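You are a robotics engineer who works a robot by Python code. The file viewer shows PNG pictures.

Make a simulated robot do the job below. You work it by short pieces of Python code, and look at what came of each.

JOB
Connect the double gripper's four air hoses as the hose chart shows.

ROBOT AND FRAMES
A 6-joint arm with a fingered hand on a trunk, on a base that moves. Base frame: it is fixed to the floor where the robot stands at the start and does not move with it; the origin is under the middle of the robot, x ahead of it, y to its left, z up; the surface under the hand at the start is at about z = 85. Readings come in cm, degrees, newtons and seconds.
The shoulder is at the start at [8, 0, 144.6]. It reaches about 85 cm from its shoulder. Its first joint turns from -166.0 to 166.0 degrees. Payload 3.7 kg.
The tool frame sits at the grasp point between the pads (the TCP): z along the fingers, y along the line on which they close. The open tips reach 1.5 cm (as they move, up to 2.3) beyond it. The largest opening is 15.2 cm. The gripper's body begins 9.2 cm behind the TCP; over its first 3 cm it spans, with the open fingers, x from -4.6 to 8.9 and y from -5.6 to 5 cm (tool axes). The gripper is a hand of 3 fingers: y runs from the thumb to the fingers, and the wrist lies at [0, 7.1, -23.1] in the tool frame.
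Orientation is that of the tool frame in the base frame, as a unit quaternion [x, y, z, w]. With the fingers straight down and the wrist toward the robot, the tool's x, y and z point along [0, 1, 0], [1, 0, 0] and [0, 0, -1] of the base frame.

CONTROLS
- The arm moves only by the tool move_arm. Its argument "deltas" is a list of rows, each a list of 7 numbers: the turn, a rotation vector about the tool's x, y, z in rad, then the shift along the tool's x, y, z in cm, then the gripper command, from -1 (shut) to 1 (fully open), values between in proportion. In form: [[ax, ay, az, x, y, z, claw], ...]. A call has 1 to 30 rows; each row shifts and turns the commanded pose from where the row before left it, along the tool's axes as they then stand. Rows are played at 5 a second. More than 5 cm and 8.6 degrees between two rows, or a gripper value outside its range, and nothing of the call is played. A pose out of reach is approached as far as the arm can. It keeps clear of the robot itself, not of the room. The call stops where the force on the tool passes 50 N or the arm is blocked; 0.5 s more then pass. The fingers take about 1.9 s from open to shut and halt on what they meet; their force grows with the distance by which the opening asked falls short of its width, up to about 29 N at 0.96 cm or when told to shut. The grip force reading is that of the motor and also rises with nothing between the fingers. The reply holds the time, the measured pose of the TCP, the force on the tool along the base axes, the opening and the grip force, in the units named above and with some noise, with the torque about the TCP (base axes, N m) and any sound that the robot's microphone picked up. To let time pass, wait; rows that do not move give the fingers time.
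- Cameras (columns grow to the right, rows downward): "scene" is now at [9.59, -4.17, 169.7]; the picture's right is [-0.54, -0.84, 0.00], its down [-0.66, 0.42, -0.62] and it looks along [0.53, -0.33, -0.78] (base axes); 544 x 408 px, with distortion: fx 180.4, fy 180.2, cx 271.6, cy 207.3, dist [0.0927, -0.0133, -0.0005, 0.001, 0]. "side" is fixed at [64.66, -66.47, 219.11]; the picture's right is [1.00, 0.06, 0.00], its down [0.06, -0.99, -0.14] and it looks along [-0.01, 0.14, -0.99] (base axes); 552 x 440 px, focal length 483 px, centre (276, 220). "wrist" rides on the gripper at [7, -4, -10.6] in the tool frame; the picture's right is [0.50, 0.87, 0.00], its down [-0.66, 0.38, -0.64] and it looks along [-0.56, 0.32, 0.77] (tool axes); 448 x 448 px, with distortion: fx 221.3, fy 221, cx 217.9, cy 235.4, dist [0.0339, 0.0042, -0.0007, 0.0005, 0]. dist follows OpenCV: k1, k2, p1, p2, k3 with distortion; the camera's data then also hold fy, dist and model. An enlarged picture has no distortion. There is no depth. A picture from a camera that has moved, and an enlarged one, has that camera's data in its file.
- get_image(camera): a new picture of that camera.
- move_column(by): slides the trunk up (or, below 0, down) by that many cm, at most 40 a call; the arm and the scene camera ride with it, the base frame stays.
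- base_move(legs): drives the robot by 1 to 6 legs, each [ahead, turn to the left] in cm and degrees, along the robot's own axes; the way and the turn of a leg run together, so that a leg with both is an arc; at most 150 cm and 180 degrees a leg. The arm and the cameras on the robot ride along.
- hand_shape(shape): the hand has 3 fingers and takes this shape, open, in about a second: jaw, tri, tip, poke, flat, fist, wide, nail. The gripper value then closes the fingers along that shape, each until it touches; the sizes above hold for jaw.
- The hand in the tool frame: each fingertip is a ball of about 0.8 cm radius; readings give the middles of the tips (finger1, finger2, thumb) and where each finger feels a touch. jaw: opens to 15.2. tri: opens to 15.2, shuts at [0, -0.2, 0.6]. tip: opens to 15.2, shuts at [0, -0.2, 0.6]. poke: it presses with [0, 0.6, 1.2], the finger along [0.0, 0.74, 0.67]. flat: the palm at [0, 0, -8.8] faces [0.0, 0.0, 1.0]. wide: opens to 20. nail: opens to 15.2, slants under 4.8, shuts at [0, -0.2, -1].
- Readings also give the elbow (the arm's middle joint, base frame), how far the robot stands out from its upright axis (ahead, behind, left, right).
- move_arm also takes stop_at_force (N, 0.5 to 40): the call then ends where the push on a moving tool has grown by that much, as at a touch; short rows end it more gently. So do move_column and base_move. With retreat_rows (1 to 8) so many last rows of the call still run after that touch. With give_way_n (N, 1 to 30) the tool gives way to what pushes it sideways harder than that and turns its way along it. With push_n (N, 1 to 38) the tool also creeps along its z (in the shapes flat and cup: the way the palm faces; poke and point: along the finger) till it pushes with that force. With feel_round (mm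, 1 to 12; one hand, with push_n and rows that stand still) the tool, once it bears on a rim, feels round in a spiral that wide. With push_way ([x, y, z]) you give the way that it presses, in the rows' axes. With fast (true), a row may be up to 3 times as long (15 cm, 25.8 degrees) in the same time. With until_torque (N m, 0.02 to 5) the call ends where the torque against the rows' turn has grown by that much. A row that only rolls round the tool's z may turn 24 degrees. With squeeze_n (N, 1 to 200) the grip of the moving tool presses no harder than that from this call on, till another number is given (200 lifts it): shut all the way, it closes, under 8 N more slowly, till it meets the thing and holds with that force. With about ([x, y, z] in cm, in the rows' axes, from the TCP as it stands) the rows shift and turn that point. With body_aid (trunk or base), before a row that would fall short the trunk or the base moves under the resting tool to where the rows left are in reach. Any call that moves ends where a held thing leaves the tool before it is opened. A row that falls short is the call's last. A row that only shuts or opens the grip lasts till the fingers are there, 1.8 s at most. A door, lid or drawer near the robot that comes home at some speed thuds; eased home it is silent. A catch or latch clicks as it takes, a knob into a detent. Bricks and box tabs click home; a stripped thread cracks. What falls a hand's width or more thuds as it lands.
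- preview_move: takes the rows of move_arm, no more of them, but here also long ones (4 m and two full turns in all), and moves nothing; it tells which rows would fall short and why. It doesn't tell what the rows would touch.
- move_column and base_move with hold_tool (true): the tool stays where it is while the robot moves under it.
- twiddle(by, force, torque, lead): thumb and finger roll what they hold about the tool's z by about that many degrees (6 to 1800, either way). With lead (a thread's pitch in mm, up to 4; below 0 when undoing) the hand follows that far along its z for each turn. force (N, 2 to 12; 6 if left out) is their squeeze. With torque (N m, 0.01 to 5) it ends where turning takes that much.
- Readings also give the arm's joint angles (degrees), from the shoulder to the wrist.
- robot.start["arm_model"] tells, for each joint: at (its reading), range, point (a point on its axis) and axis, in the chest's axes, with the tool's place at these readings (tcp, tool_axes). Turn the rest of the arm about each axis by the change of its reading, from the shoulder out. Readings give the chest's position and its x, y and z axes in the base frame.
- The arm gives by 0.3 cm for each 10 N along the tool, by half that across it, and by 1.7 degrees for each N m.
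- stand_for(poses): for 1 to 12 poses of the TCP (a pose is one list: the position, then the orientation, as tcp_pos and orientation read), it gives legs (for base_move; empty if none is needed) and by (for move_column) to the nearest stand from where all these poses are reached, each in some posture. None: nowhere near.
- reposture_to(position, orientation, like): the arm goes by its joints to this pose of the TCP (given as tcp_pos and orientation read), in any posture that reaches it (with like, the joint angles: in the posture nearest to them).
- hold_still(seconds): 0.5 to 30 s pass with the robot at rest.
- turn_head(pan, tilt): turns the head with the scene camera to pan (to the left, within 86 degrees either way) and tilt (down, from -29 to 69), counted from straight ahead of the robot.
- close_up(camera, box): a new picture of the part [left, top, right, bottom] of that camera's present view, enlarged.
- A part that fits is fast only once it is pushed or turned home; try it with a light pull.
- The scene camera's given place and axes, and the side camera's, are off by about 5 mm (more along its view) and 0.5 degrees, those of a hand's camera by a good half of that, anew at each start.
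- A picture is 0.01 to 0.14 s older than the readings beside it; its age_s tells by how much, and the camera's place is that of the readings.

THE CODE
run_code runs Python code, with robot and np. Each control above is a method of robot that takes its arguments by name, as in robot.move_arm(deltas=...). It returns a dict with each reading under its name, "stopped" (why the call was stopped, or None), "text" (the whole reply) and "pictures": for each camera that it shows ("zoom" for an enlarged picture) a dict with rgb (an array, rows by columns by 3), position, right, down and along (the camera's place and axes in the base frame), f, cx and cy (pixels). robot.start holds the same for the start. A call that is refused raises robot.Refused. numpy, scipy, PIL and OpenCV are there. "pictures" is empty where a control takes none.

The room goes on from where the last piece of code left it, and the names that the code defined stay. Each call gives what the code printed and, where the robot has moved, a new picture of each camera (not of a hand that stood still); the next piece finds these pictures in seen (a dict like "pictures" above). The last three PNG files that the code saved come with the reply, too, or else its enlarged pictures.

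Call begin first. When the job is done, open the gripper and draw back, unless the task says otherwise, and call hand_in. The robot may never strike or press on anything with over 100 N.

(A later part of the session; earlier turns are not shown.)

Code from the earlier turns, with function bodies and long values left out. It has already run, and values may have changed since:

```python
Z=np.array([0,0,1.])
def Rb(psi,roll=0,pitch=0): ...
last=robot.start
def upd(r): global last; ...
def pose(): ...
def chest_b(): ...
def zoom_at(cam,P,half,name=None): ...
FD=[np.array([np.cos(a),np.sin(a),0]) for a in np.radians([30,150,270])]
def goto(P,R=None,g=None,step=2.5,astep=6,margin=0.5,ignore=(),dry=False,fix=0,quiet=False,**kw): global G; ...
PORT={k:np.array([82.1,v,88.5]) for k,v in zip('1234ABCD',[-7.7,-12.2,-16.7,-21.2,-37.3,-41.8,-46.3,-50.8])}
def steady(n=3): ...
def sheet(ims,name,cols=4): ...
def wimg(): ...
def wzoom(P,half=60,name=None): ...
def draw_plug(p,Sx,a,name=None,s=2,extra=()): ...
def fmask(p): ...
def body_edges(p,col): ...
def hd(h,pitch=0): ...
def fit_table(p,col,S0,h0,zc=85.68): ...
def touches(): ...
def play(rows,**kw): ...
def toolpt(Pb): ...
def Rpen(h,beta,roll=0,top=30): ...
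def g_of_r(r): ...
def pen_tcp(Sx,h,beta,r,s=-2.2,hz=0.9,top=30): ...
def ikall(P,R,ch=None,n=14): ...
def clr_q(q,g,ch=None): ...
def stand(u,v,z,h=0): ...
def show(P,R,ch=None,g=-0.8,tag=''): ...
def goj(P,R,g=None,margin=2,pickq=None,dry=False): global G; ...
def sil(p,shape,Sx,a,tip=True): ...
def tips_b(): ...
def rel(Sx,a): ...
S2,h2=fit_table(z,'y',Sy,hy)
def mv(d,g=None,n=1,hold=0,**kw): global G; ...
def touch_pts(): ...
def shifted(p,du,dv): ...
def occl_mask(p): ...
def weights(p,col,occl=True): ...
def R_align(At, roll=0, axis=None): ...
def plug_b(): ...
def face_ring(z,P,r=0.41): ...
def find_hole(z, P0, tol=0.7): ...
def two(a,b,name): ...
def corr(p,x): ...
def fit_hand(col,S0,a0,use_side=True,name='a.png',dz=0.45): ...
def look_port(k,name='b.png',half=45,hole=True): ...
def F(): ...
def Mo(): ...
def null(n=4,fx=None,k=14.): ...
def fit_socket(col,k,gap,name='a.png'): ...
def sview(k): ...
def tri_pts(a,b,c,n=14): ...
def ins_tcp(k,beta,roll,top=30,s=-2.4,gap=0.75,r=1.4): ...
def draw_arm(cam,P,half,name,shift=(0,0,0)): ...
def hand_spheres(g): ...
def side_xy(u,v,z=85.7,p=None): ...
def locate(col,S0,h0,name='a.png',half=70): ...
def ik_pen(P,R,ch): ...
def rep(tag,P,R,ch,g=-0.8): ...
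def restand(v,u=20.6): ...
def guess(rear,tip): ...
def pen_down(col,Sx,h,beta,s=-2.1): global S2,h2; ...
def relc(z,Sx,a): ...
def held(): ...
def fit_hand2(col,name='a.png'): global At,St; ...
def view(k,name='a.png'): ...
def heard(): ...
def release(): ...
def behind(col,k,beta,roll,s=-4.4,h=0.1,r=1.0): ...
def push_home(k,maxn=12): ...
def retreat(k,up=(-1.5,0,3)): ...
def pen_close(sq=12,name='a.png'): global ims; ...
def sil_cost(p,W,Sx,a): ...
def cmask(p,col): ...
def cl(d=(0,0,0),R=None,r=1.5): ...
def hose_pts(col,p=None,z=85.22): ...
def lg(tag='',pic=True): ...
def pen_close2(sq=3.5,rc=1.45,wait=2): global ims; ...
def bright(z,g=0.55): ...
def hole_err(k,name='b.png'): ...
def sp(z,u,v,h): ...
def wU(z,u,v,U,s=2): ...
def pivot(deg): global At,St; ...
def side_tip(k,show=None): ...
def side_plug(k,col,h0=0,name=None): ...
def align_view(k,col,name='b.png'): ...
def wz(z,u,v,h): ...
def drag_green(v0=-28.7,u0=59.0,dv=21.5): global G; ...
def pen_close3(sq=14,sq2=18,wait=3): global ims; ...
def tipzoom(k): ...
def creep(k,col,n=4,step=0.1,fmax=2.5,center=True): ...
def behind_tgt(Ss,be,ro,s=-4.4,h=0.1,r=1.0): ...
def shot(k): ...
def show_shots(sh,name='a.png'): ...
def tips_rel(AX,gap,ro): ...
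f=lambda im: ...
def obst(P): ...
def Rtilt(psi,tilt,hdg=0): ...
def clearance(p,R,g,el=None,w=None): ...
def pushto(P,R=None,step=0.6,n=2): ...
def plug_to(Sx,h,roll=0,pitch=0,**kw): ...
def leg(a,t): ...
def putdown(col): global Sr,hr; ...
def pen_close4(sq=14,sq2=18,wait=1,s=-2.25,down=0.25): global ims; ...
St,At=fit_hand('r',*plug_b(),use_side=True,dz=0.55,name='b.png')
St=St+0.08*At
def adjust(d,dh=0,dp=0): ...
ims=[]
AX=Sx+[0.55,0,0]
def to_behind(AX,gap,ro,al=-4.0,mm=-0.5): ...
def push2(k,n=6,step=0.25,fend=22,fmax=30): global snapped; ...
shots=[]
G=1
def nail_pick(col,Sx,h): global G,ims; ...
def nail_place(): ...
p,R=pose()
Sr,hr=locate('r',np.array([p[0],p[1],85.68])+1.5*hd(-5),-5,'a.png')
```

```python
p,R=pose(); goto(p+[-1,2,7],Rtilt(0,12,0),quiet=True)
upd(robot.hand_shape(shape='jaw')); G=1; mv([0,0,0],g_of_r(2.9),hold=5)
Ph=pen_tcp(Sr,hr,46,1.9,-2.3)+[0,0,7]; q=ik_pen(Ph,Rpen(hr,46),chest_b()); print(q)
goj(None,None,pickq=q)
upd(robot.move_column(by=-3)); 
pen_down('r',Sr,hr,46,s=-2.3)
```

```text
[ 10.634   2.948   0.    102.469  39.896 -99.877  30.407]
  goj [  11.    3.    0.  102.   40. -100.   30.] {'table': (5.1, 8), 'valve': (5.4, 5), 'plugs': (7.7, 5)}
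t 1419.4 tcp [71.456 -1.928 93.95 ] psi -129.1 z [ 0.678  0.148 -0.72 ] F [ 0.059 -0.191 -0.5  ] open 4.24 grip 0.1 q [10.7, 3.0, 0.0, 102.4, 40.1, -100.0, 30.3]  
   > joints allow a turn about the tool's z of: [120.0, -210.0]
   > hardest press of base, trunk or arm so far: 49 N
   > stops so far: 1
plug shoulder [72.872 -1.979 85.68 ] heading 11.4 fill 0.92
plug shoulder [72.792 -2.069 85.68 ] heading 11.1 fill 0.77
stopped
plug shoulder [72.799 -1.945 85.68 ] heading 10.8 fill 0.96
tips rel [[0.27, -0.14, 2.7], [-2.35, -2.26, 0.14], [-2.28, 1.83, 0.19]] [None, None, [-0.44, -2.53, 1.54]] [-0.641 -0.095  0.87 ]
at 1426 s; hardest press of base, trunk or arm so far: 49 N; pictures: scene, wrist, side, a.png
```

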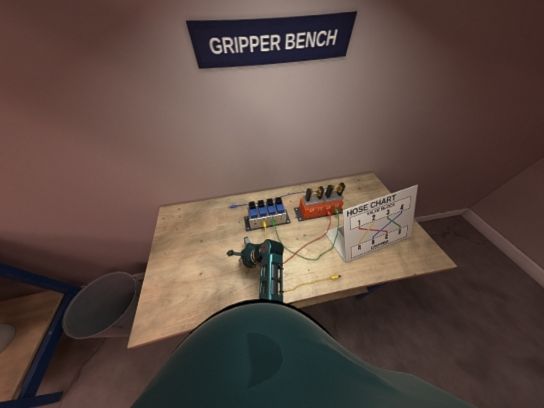

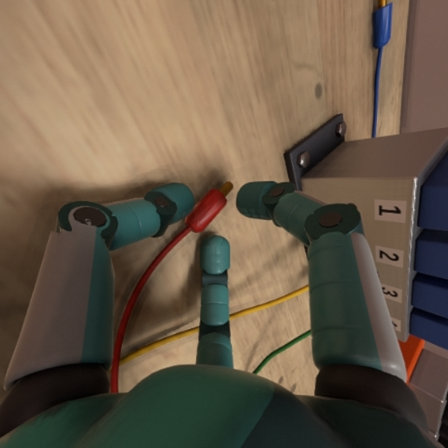

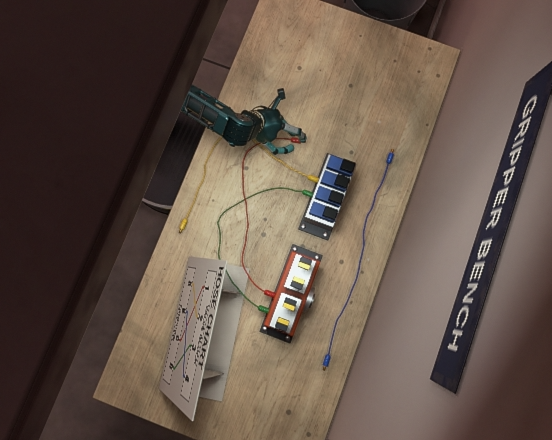

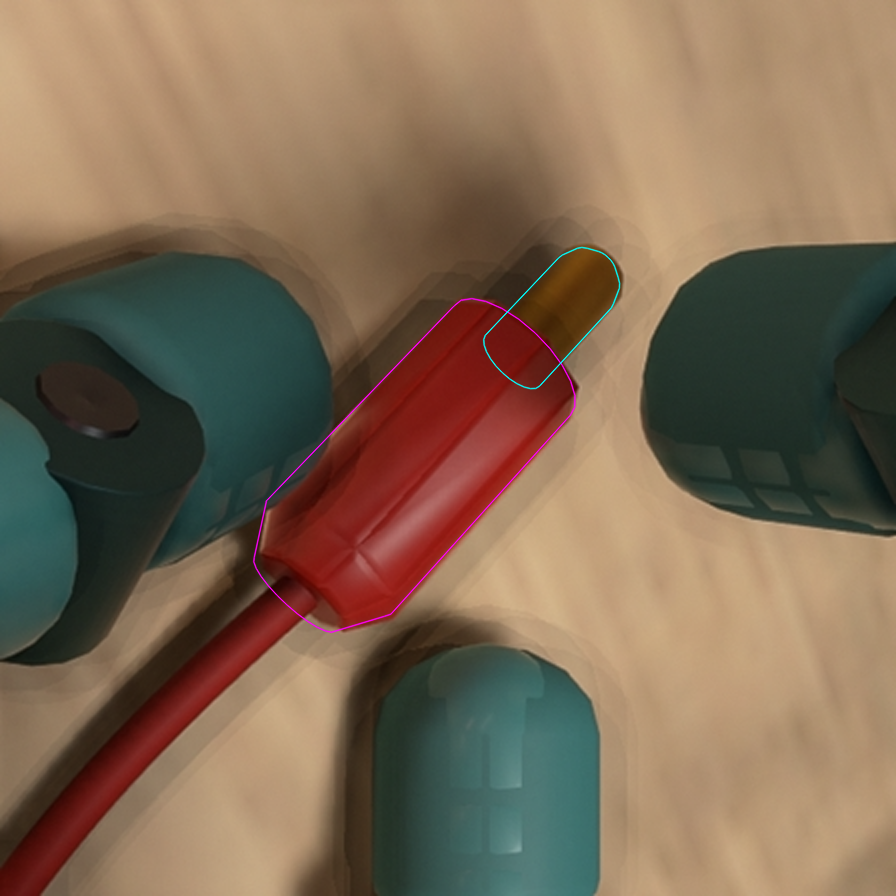

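```python
def pen_close5(col,sq=14,sq2=18,wait=2,s=-2.3,down=0.35):
    global ims,St,At
    ims=[]; z=wzoom(S2-hd(h2),60); p,R=z['tool']; T=p+np.array(last['fingertips'])@R.T; zc=T[1:,2].mean()-0.32
    S3,h3=fit_table(z,col,S2,h2,zc); a=hd(h3); l=np.cross(Z,a); rr=np.array(relc(z,S3,a)); print(rr.tolist())
    mv(-(rr[1,1]+rr[2,1])/2*l+[0,0,-0.1],g_of_r(1.9),hold=4,squeeze_n=6); steady(1)
    z=wzoom(S3-a,60); S3,h3=fit_table(z,col,S3,h3,zc); rr=np.array(relc(z,S3,hd(h3))); print(rr.tolist())
    mv((s-(rr[1,0]+rr[2,0])/2)*a-(rr[1,1]+rr[2,1])/2*l*0.7+[0,0,-(down-0.1)],n=1,hold=2); lg('a')
    mv([0,0,0],-1,hold=5,squeeze_n=sq); lg('shut')
    mv([0,0,0],hold=5,squeeze_n=sq2); lg('sq2')
    mv([0,0,1.3],n=6,hold=2); lg('up')
    for i in range(wait): steady(6); lg()
    sheet(ims[-8:],'a.png',4)
    St=np.array([0.35,0.3,2.35]); At=np.cos(np.radians(46))*Z+np.sin(np.radians(46))*FD[0]
    St,At=fit_hand(col,*plug_b(),use_side=False,dz=0.6,name='b.png'); print('beta',np.degrees(np.arccos(At[2])))
pen_close5('r')
```

```text
plug shoulder [72.912 -2.021 85.526] heading 11.2 fill 1.00
[[0.18, -0.04, 2.86], [-2.46, -2.15, 0.3], [-2.36, 1.94, 0.34]]
plug shoulder [73.093 -2.182 85.526] heading 12.9 fill 0.83
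[[-0.64, 0.22, 2.34], [-2.38, -0.99, 0.91], [-2.25, 1.72, 0.78]]
a r [1.58 1.63 1.71] z [0.55 0.52 0.61] open 1.85 grip 1.1 F [-0.7  0.9  3.8] [None, [-1.29, 0.12, 0.68], [-0.53, -1.56, 1.29]] sep 1.94 tipsep 2.90
shut r [0.47 1.24 1.37] z [-0.02  0.49  0.47] open 1.71 grip 13.9 F [-0.5  0.6  3.5] [[0.23, -0.08, 0.92], [-0.93, 0.1, 0.47], [-0.44, -1.01, 0.6]] sep 1.22 tipsep 2.28
sq2 r [0.32 1.24 1.31] z [-0.19  0.49  0.42] open 1.76 grip 17.5 F [-0.   0.5  4.4] [[-0.06, 0.05, 0.69], [-1.04, 0.09, 0.64], [-0.32, -0.9, 0.6]] sep 1.22 tipsep 2.23
up r [0.4  1.24 1.16] z [-0.04  0.49  0.26] open 1.72 grip 18.3 F [-0.4  0.3  0.1] [[-0.19, -0.12, 0.54], [-0.99, 0.16, 0.75], [-0.36, -0.9, 0.54]] sep 1.25 tipsep 2.09
 r [0.22 1.24 1.3 ] z [-0.13  0.49  0.4 ] open 1.76 grip 12.5 F [ 0.3 -0.3 -0.1] [None, [-0.92, 0.08, 0.71], [-0.41, -0.92, 0.46]] sep 1.15 tipsep 2.20
 r [0.22 1.24 1.3 ] z [-0.13  0.49  0.4 ] open 1.78 grip 12.1 F [-0.1  0.1 -0.5] [None, [-1.02, 0.11, 0.75], [-0.39, -0.89, 0.47]] sep 1.21 tipsep 2.20
in hand: S [72.859 -2.214 86.702] heading 12.1 pitch -1.7 tool S [0.303 0.24  2.315] a [0.614 0.331 0.717] shift [0.203 0.087]
   tips rel [[-1.87, 0.11, 1.59], [-2.02, -0.99, 0.56], [-2.07, 1.22, 0.59]]
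beta 44.21173563525837
at 1441 s; hardest press of base, trunk or arm so far: 49 N; pictures: scene, wrist, side, a.png, b.png
```

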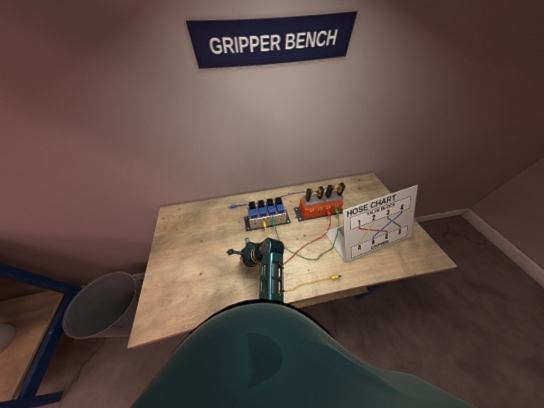

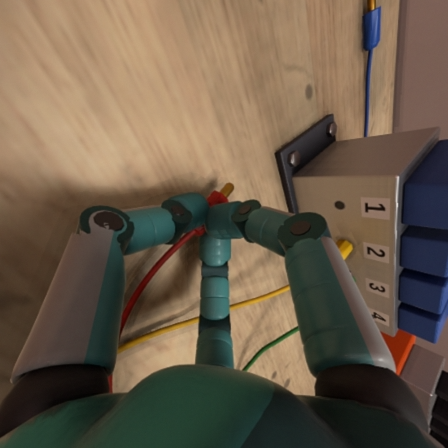

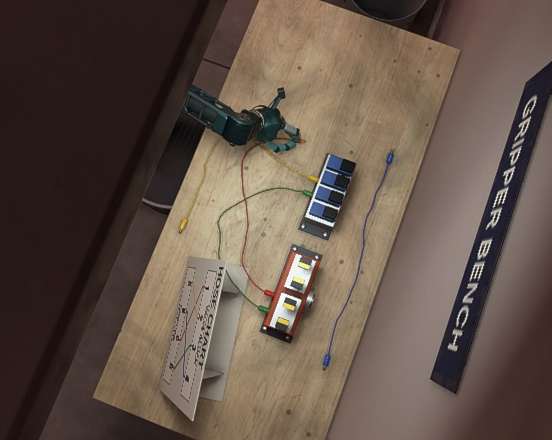

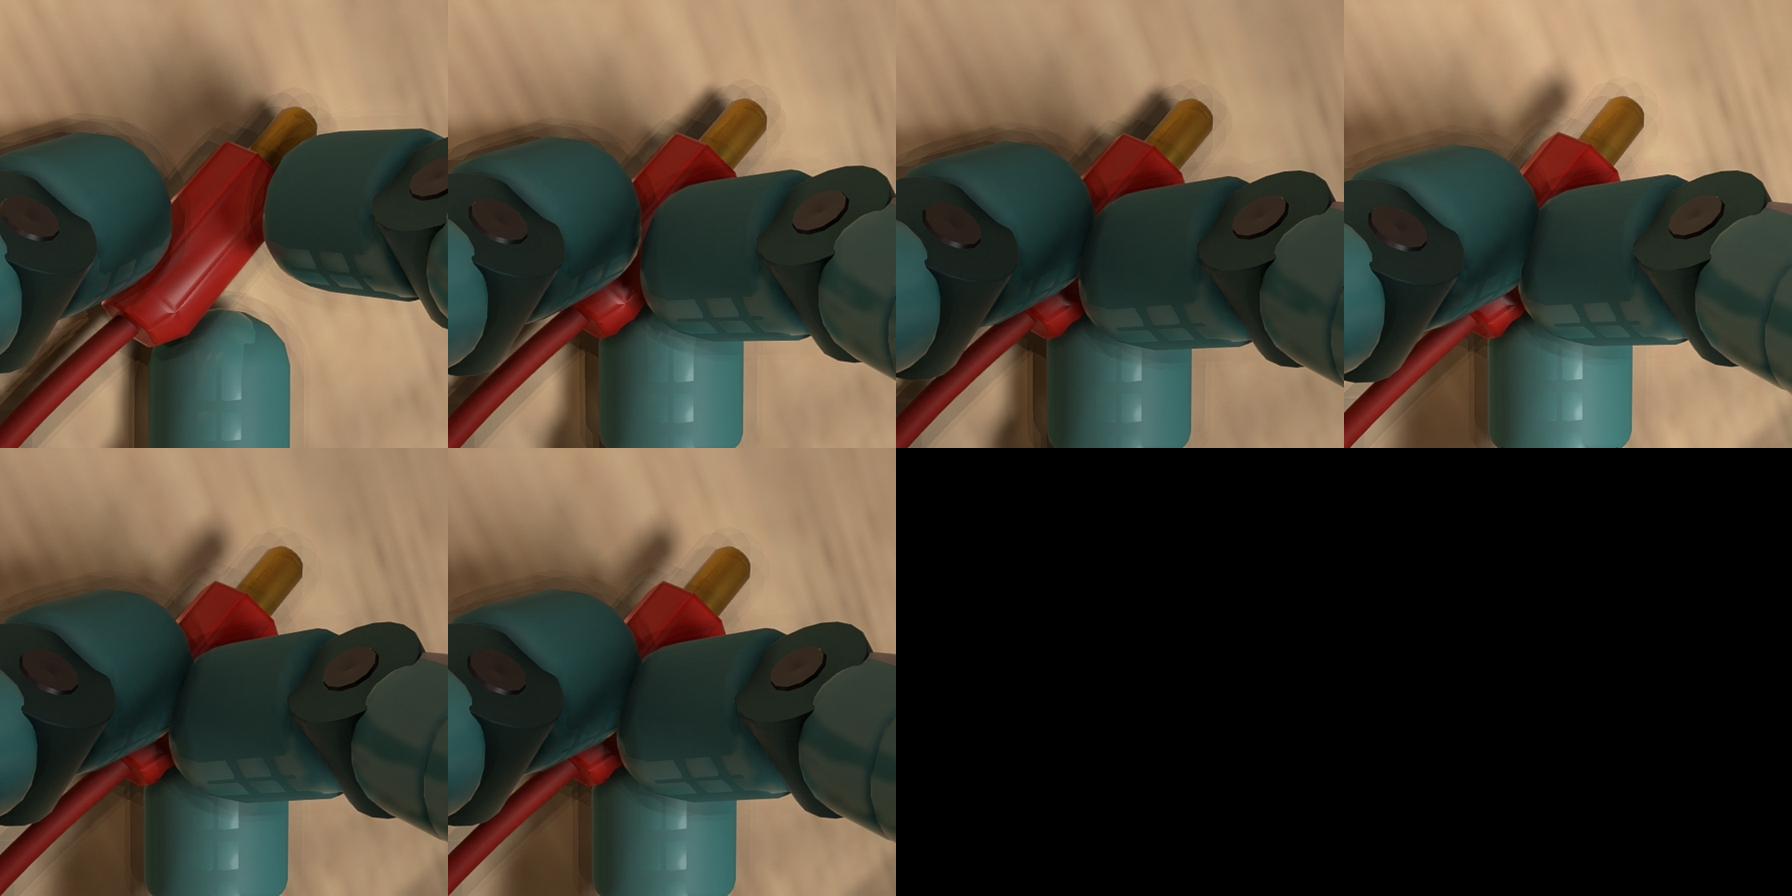

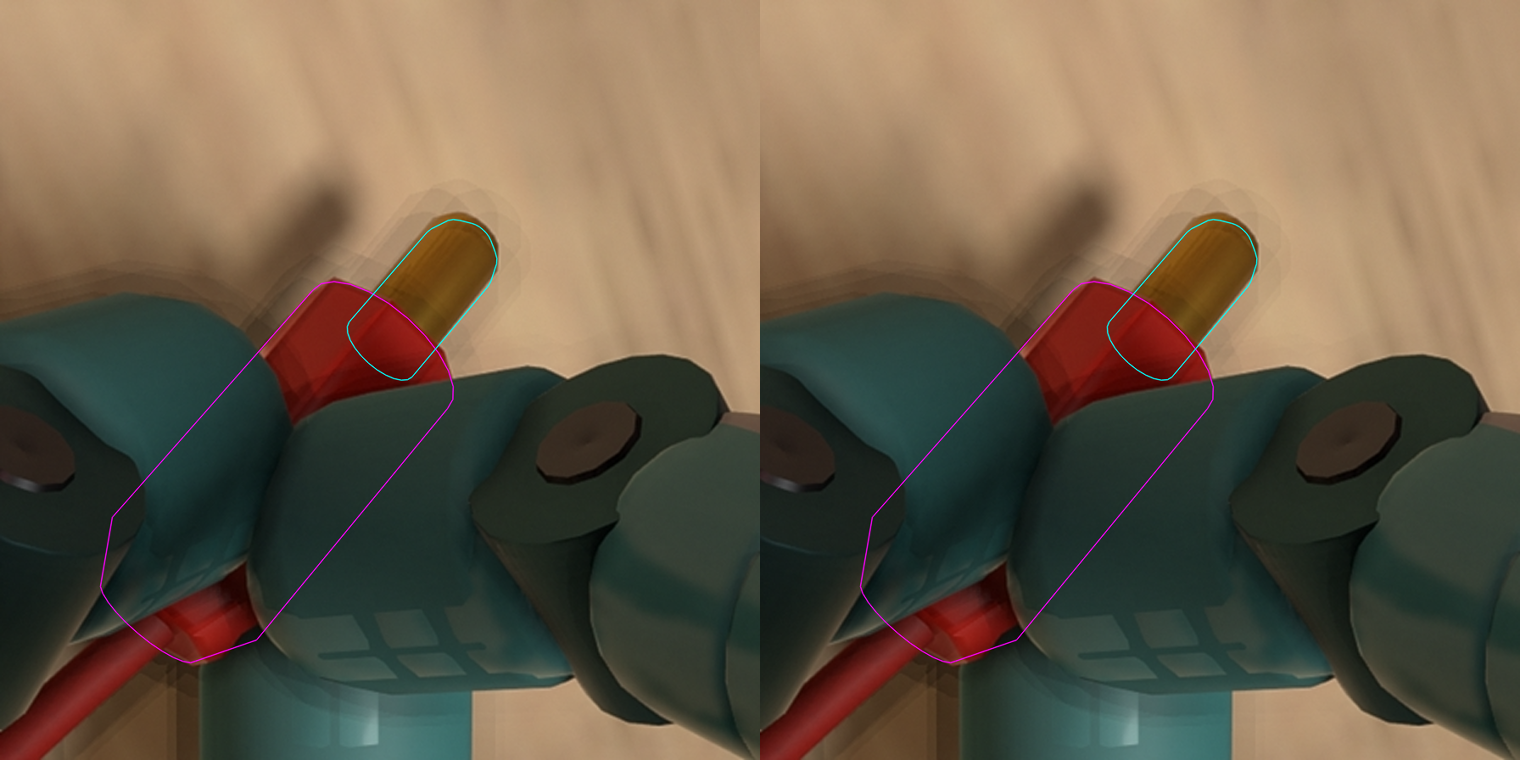

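```python
ro=48
mv([0,0,2.0],n=4)
plug_to([75.5,-4,90.2],6,25,step=0.8,astep=3,quiet=True)
plug_to(PORT['1']-[2.7,-0.1,-0.05],1,ro,step=0.8,astep=3,margin=1.0)
steady(1); ims=[]; lg(pic=False); hh,e,dc=align_view('1','r')
```

```text
check: ikerr 0.00 qend [-15.   7.   0.  92. -16. -82.  50.] {'table': (3.0, 10), 'valve': (3.1, 1), 'plugs': (3.3, 4)}
t 1446.6 tcp [76.658 -6.288 91.02 ] psi -127.5 z [ 0.718 -0.533 -0.447] F [-0.698 -0.113  0.   ] open 1.59 grip 8.4 q [-15.1, 7.2, 0.0, 91.8, -16.7, -82.4, 50.2]  
   > touch: [-, [-0.99, 0.03, 0.72], [-0.48, -0.9, 0.6]]
   > joints allow a turn about the tool's z of: [90.0, -240.0]
   > hardest press of base, trunk or arm so far: 49 N
   > stops so far: 1
 r [0.44 1.24 1.35] z [0.09 0.49 0.43] open 1.59 grip 8.6 F [ 0.2  0.  -0. ] [None, [-0.98, 0.06, 0.74], [-0.38, -0.85, 0.66]] sep 1.09 tipsep 2.26
   side fit: heading -0.5 gap 1.48 dV tip -0.15 dV pinch -0.18
   wrist: hole-tip [ 1.494 -0.096 -0.007] at side gap [ 1.478 -0.073 -0.003] heading 0.4 pitch -0.3 score 0.9
at 1447 s; hardest press of base, trunk or arm so far: 49 N; pictures: scene, wrist, side, b.png
```

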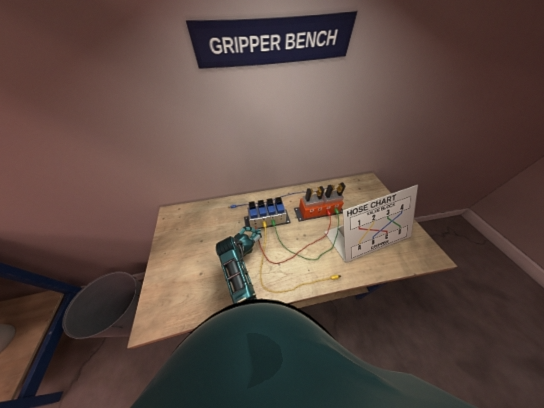

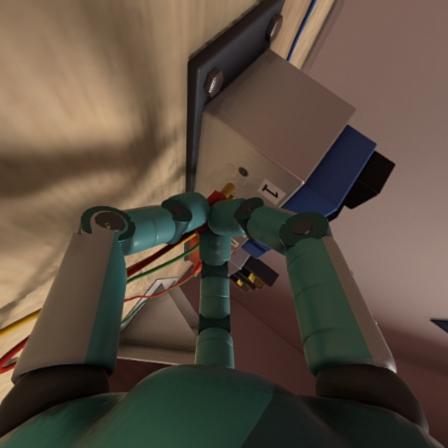

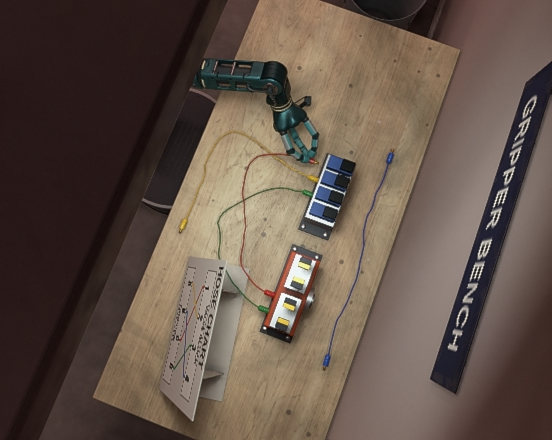

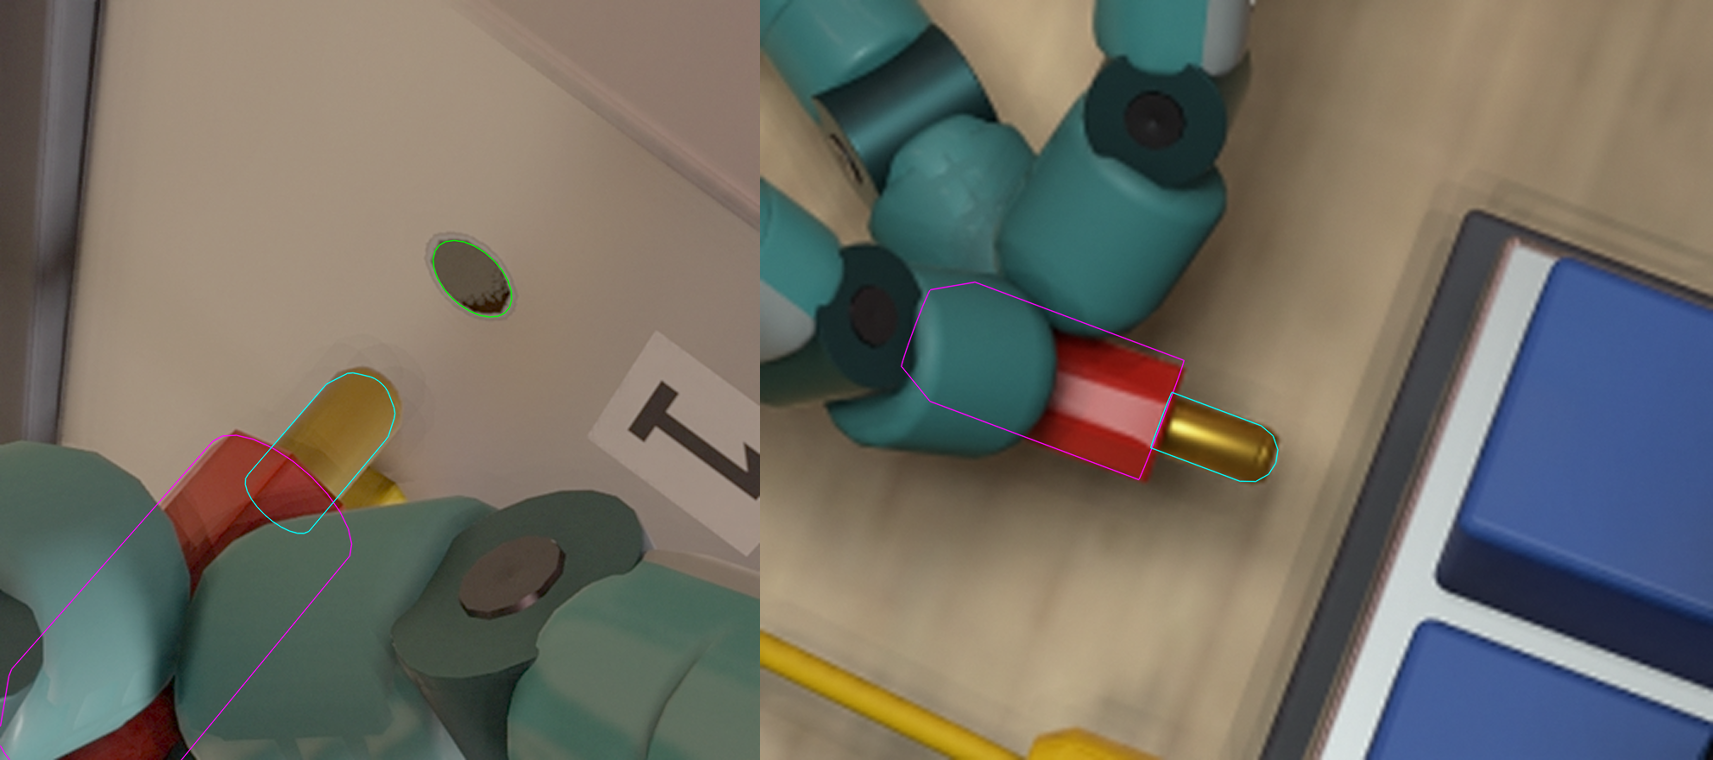

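```python
St=St+0.07*At
adjust([1.1,-0.13,0.0],0.5)
ims=[]; lg(pic=False); hh,e,dc=align_view('1','r')
```

```text
r [0.44 1.24 1.35] z [0.09 0.49 0.43] open 1.58 grip 8.6 F [ 0.   0.  -0.2] [None, [-1.01, 0.11, 0.71], [-0.43, -0.93, 0.56]] sep 1.20 tipsep 2.26
   side fit: heading -0.1 gap 0.48 dV tip 0.11 dV pinch 0.11
   wrist: hole-tip [0.38  0.183 0.067] at side gap [0.483 0.027 0.041] heading 0.9 pitch -0.2 score 0.9
at 1449 s; hardest press of base, trunk or arm so far: 49 N; pictures: scene, wrist, side, b.png
```

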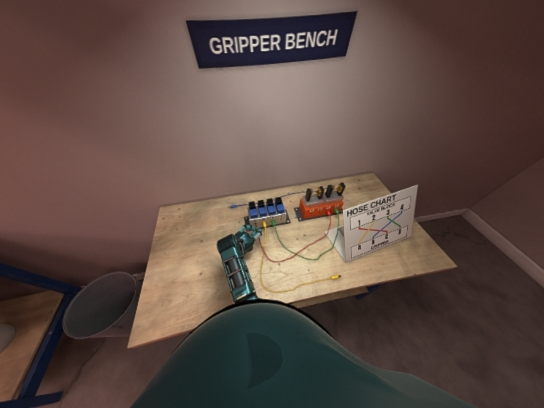

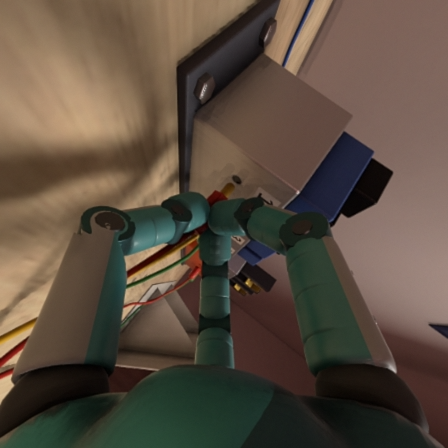

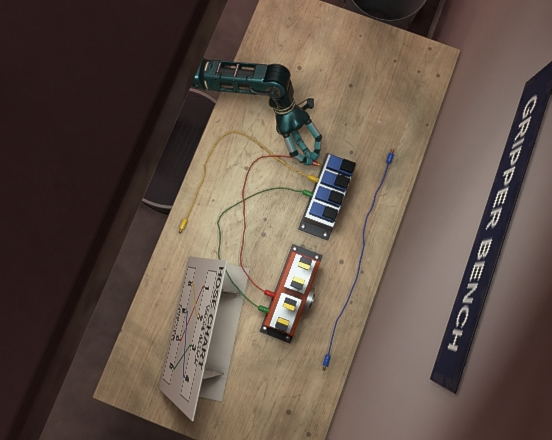

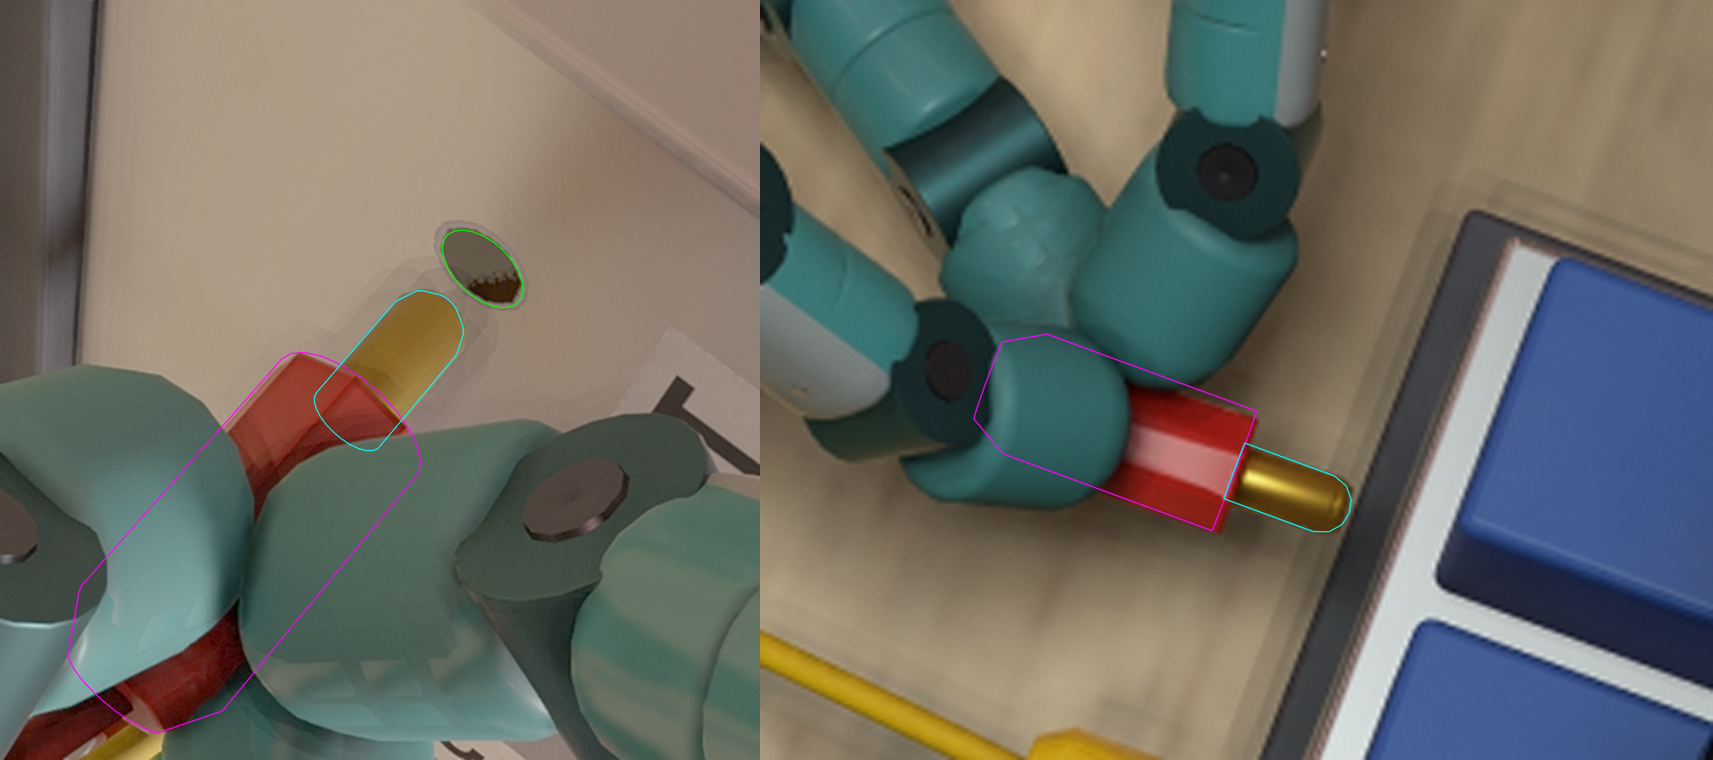

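```python
mv([0.1,0.09,0.04],hold=2); creep('1','r',6)
```

```text
0 [77.834 -6.498 91.08 ] F [-0.1  0.1 -0.1] 8.4 [False, True, True] []
   side fit: heading -0.2 gap 0.21 dV tip -0.09 dV pinch -0.10
1 [77.939 -6.434 90.96 ] F [0.2 0.2 0. ] 8.4 [False, True, True] []
   side fit: heading -0.3 gap 0.09 dV tip -0.05 dV pinch -0.07
2 [78.068 -6.478 91.1  ] F [ 0.  -0.3 -0.3] 7.9 [False, True, True] []
   side fit: heading -0.2 gap 0.04 dV tip -0.04 dV pinch -0.05
3 [78.103 -6.488 90.97 ] F [ 0.  -0.4 -0.2] 8.5 [False, True, True] []
   side fit: heading 0.3 gap -0.06 dV tip -0.03 dV pinch -0.01
4 [78.207 -6.654 90.97 ] F [ 0.   0.1 -0.4] 8.2 [False, True, True] []
   side fit: heading -0.2 gap -0.20 dV tip 0.13 dV pinch 0.12
5 [78.252 -6.598 91.14 ] F [-0.7  0.  -0.6] 8.5 [False, True, True] []
   side fit: heading 1.0 gap -0.37 dV tip 0.03 dV pinch 0.09
at 1459 s; hardest press of base, trunk or arm so far: 49 N; pictures: scene, wrist, side, a.png
```

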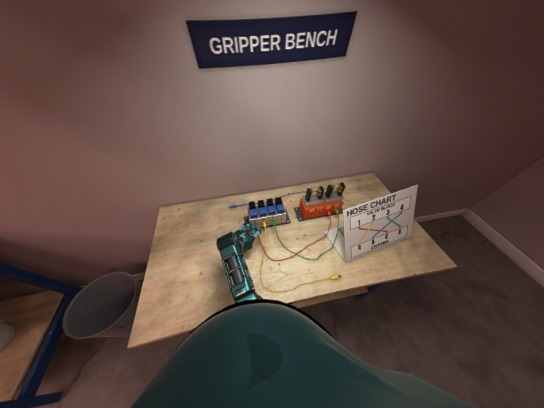

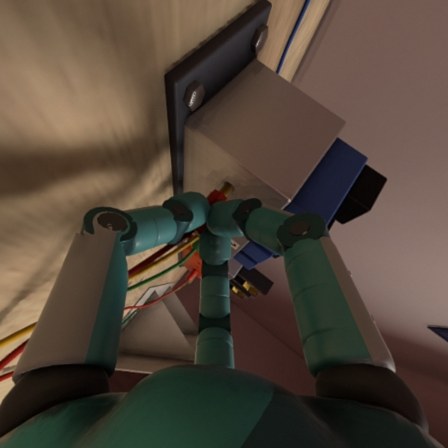

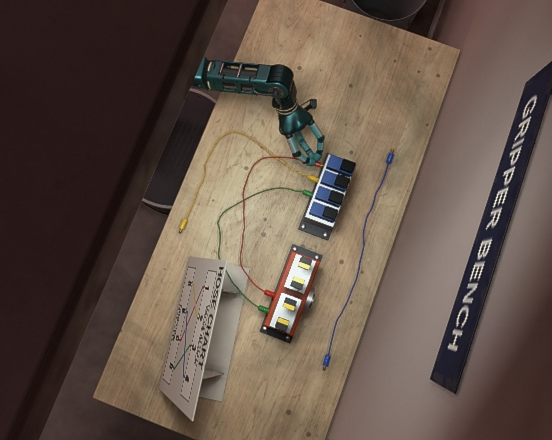

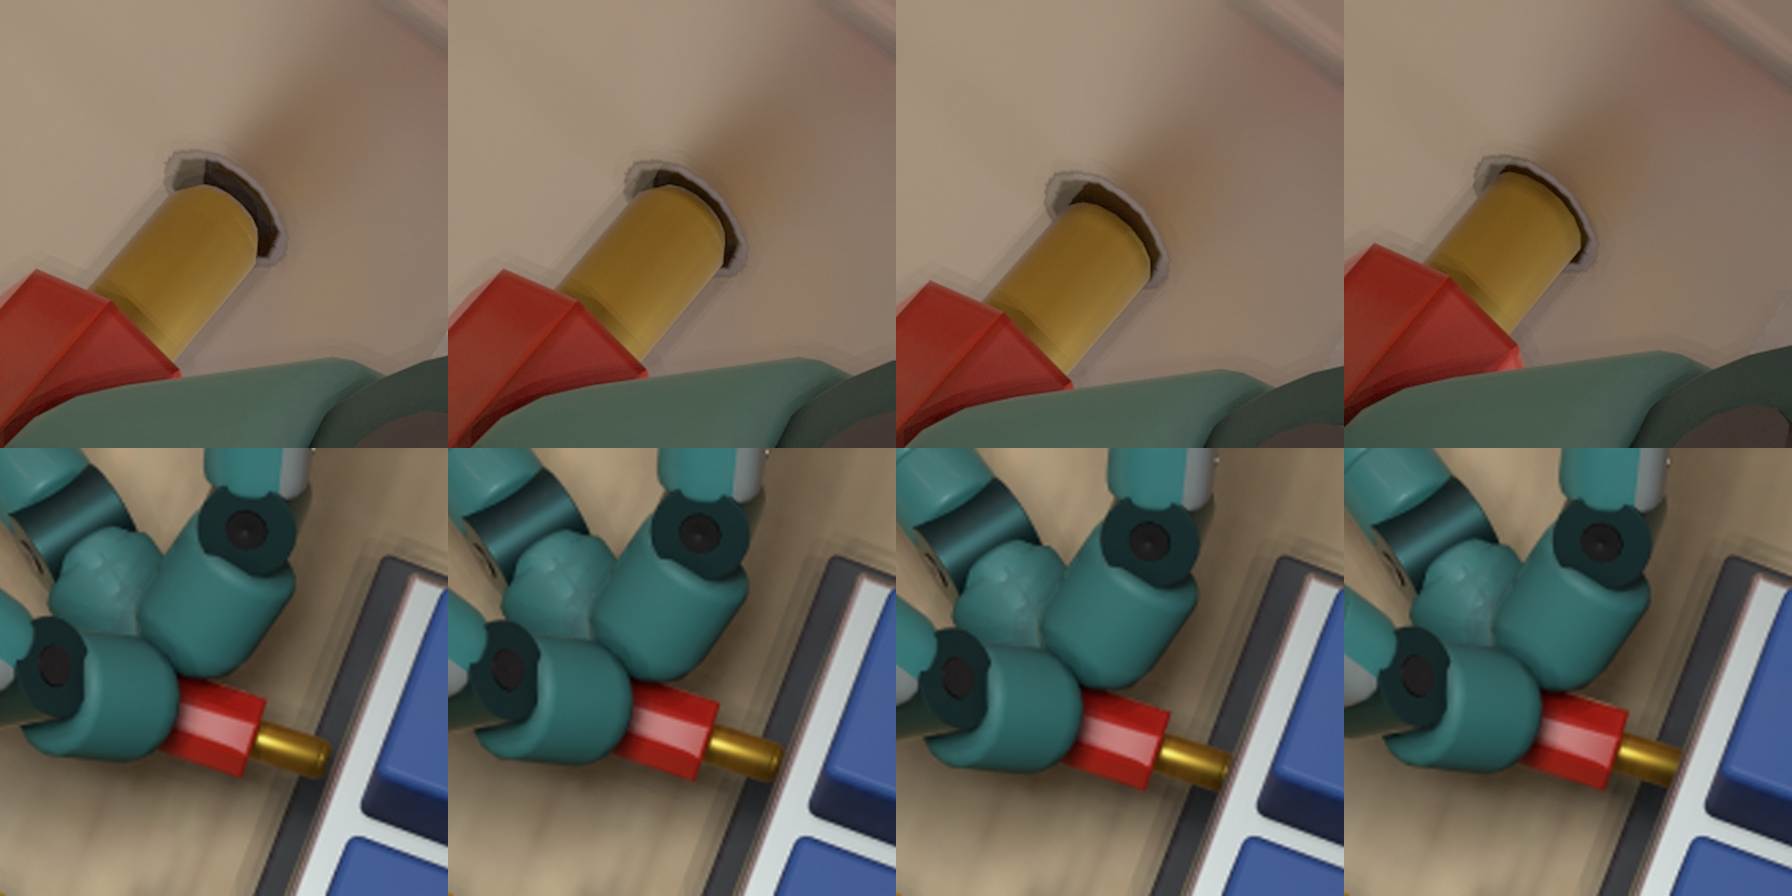

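```python
creep('1','r',6,step=0.12,fmax=5,center=False)
```

```text
0 [78.28  -6.621 91.15 ] F [-1.5 -0.1  0. ] 8.3 [False, True, True] []
   side fit: heading 2.3 gap -0.40 dV tip -0.01 dV pinch 0.14
1 [78.505 -6.603 91.1  ] F [-2.8  0.3  0.2] 18.4 [False, True, True] []
   side fit: heading 3.1 gap -0.50 dV tip -0.01 dV pinch 0.18
2 [78.393 -6.512 91.11 ] F [-3.7 -0.5 -0. ] 18.1 [False, True, True] []
   side fit: heading 1.4 gap -0.54 dV tip -0.01 dV pinch 0.08
3 [78.678 -6.518 91.1  ] F [-3.1 -0.6  0. ] 18.1 [False, True, True] []
   side fit: heading 1.4 gap -0.75 dV tip -0.02 dV pinch 0.07
4 [78.706 -6.541 91.06 ] F [-4.3 -0.7  0.1] 17.5 [False, True, True] []
   side fit: heading 1.6 gap -0.76 dV tip -0.01 dV pinch 0.09
5 [78.8   -6.407 91.19 ] F [-5.3 -0.5  0.3] 18.7 [False, True, True] []
   side fit: heading -1.8 gap -0.77 dV tip 0.12 dV pinch 0.00
at 1468 s; hardest press of base, trunk or arm so far: 49 N; pictures: scene, wrist, side, a.png
```

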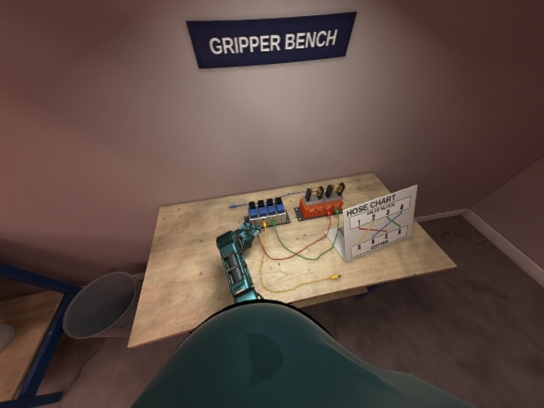

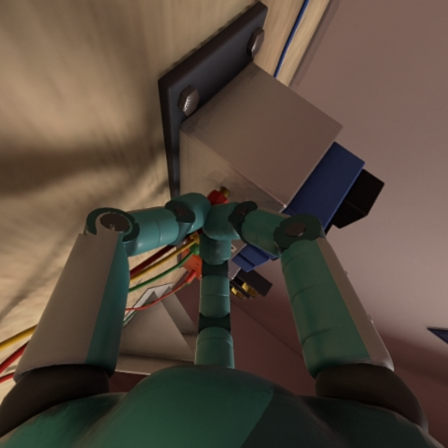

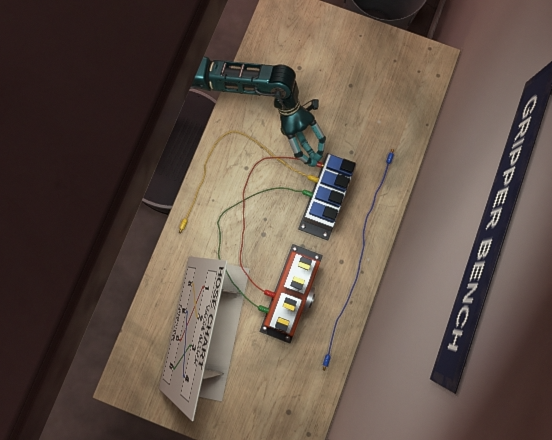

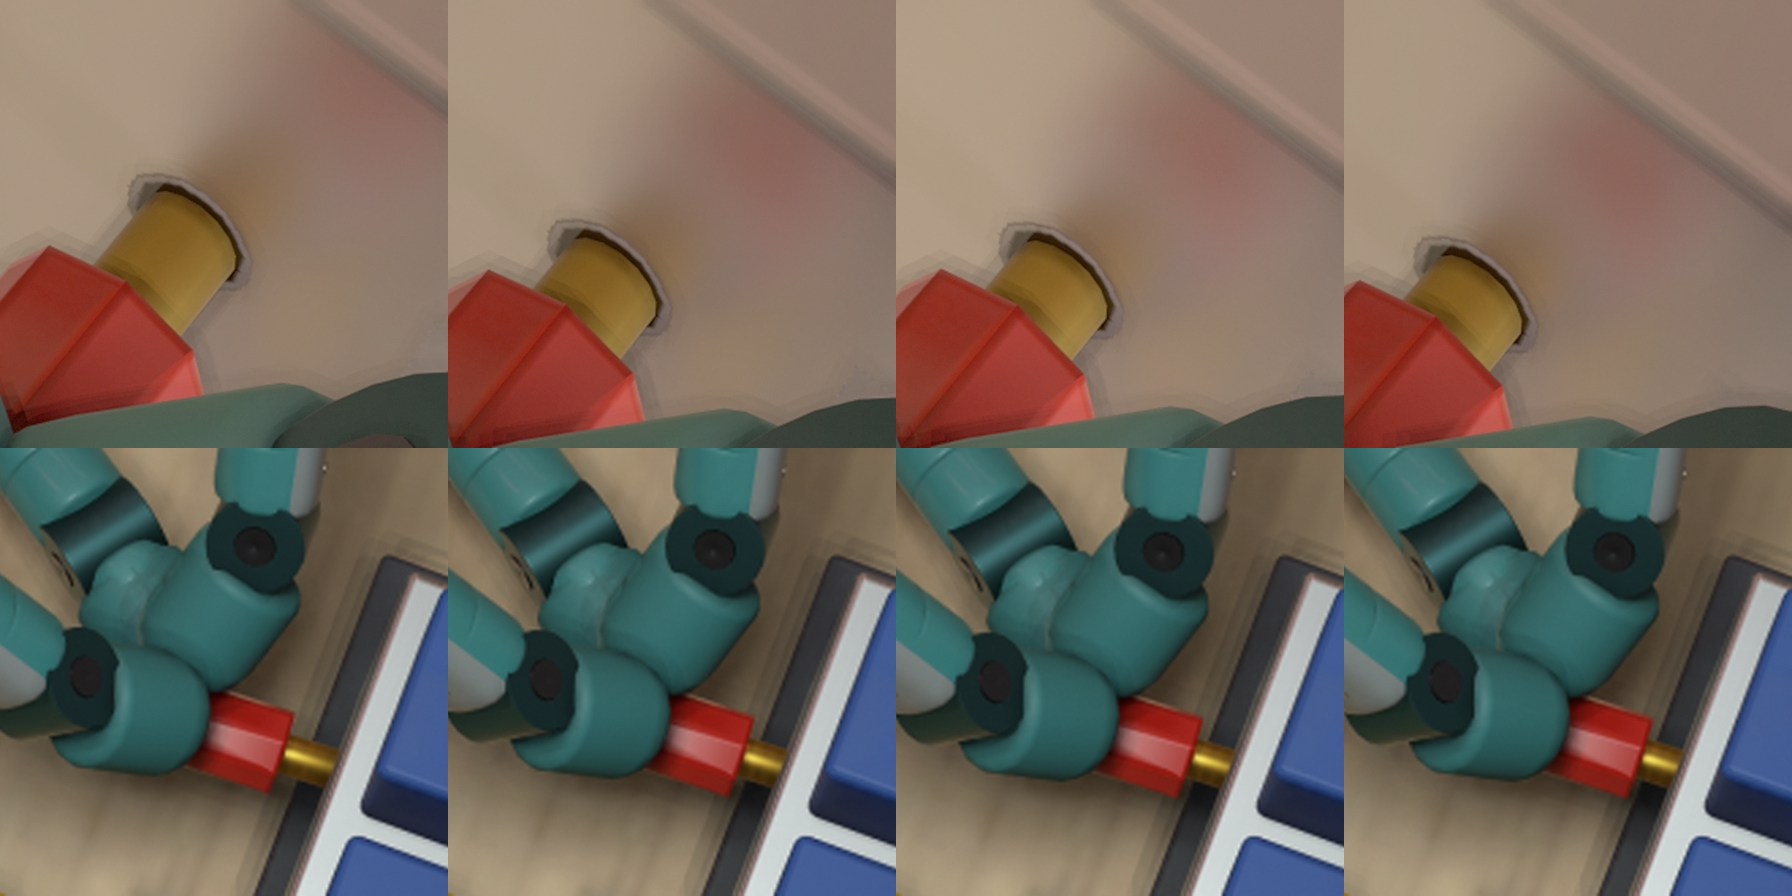

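```python
def release(k,gap=0.55):
    global AX,shots
    mv([-0.15,0,0],hold=2); steady(1); Sx,a=plug_b(); AX=Sx+[gap,0,0]; print('AX',AX,a,F())
    shots=[]
    mv([0,0,0],g_of_r(1.7),hold=5); print(F(),touch_pts()); shots.append(shot(k))
    mv([-0.6,0,0],g_of_r(2.15),n=3,hold=3); print(F(),touch_pts()); shots.append(shot(k))
    mv([-0.8,0,0],g_of_r(2.25),n=3,hold=2); print(F(),touch_pts()); shots.append(shot(k))
    print(tips_rel(AX,gap,ro)); show_shots(shots)
def shut_behind(k,gap=0.55,al=-4.05,mm=-0.5):
    global shots
    to_behind(AX,gap,ro,al,mm); shots=[shot(k)]
    mv([0,0,0],g_of_r(1.6),hold=4,squeeze_n=6); print(F(),touch_pts(),last['grip_force']); shots.append(shot(k))
    mv([0,0,0],-1,hold=5,squeeze_n=6); print(F(),touch_pts(),last['grip_force'],tips_rel(AX,gap,ro)); shots.append(shot(k))
    mv([0,0,0],-1,hold=3,squeeze_n=10); print(F(),touch_pts(),last['grip_force'],tips_rel(AX,gap,ro)); shots.append(shot(k))
    show_shots(shots)
release('1')
```

```text
AX [81.353 -7.465 90.331] [ 1.     0.016 -0.003] [-2.92  -0.176  0.28 ]
[-0.734  0.473 -0.05 ] [None, None, [-0.5, -1.0, 0.63]]
[ 0.012 -0.373  0.25 ] [None, None, None]
[0.077 0.055 0.21 ] [None, None, None]
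[[-1.14, 2.49, -0.06], [-3.47, 0.13, 1.85], [-3.5, -0.1, -2.04]]
at 1474 s; hardest press of base, trunk or arm so far: 49 N; pictures: scene, wrist, side, a.png
```

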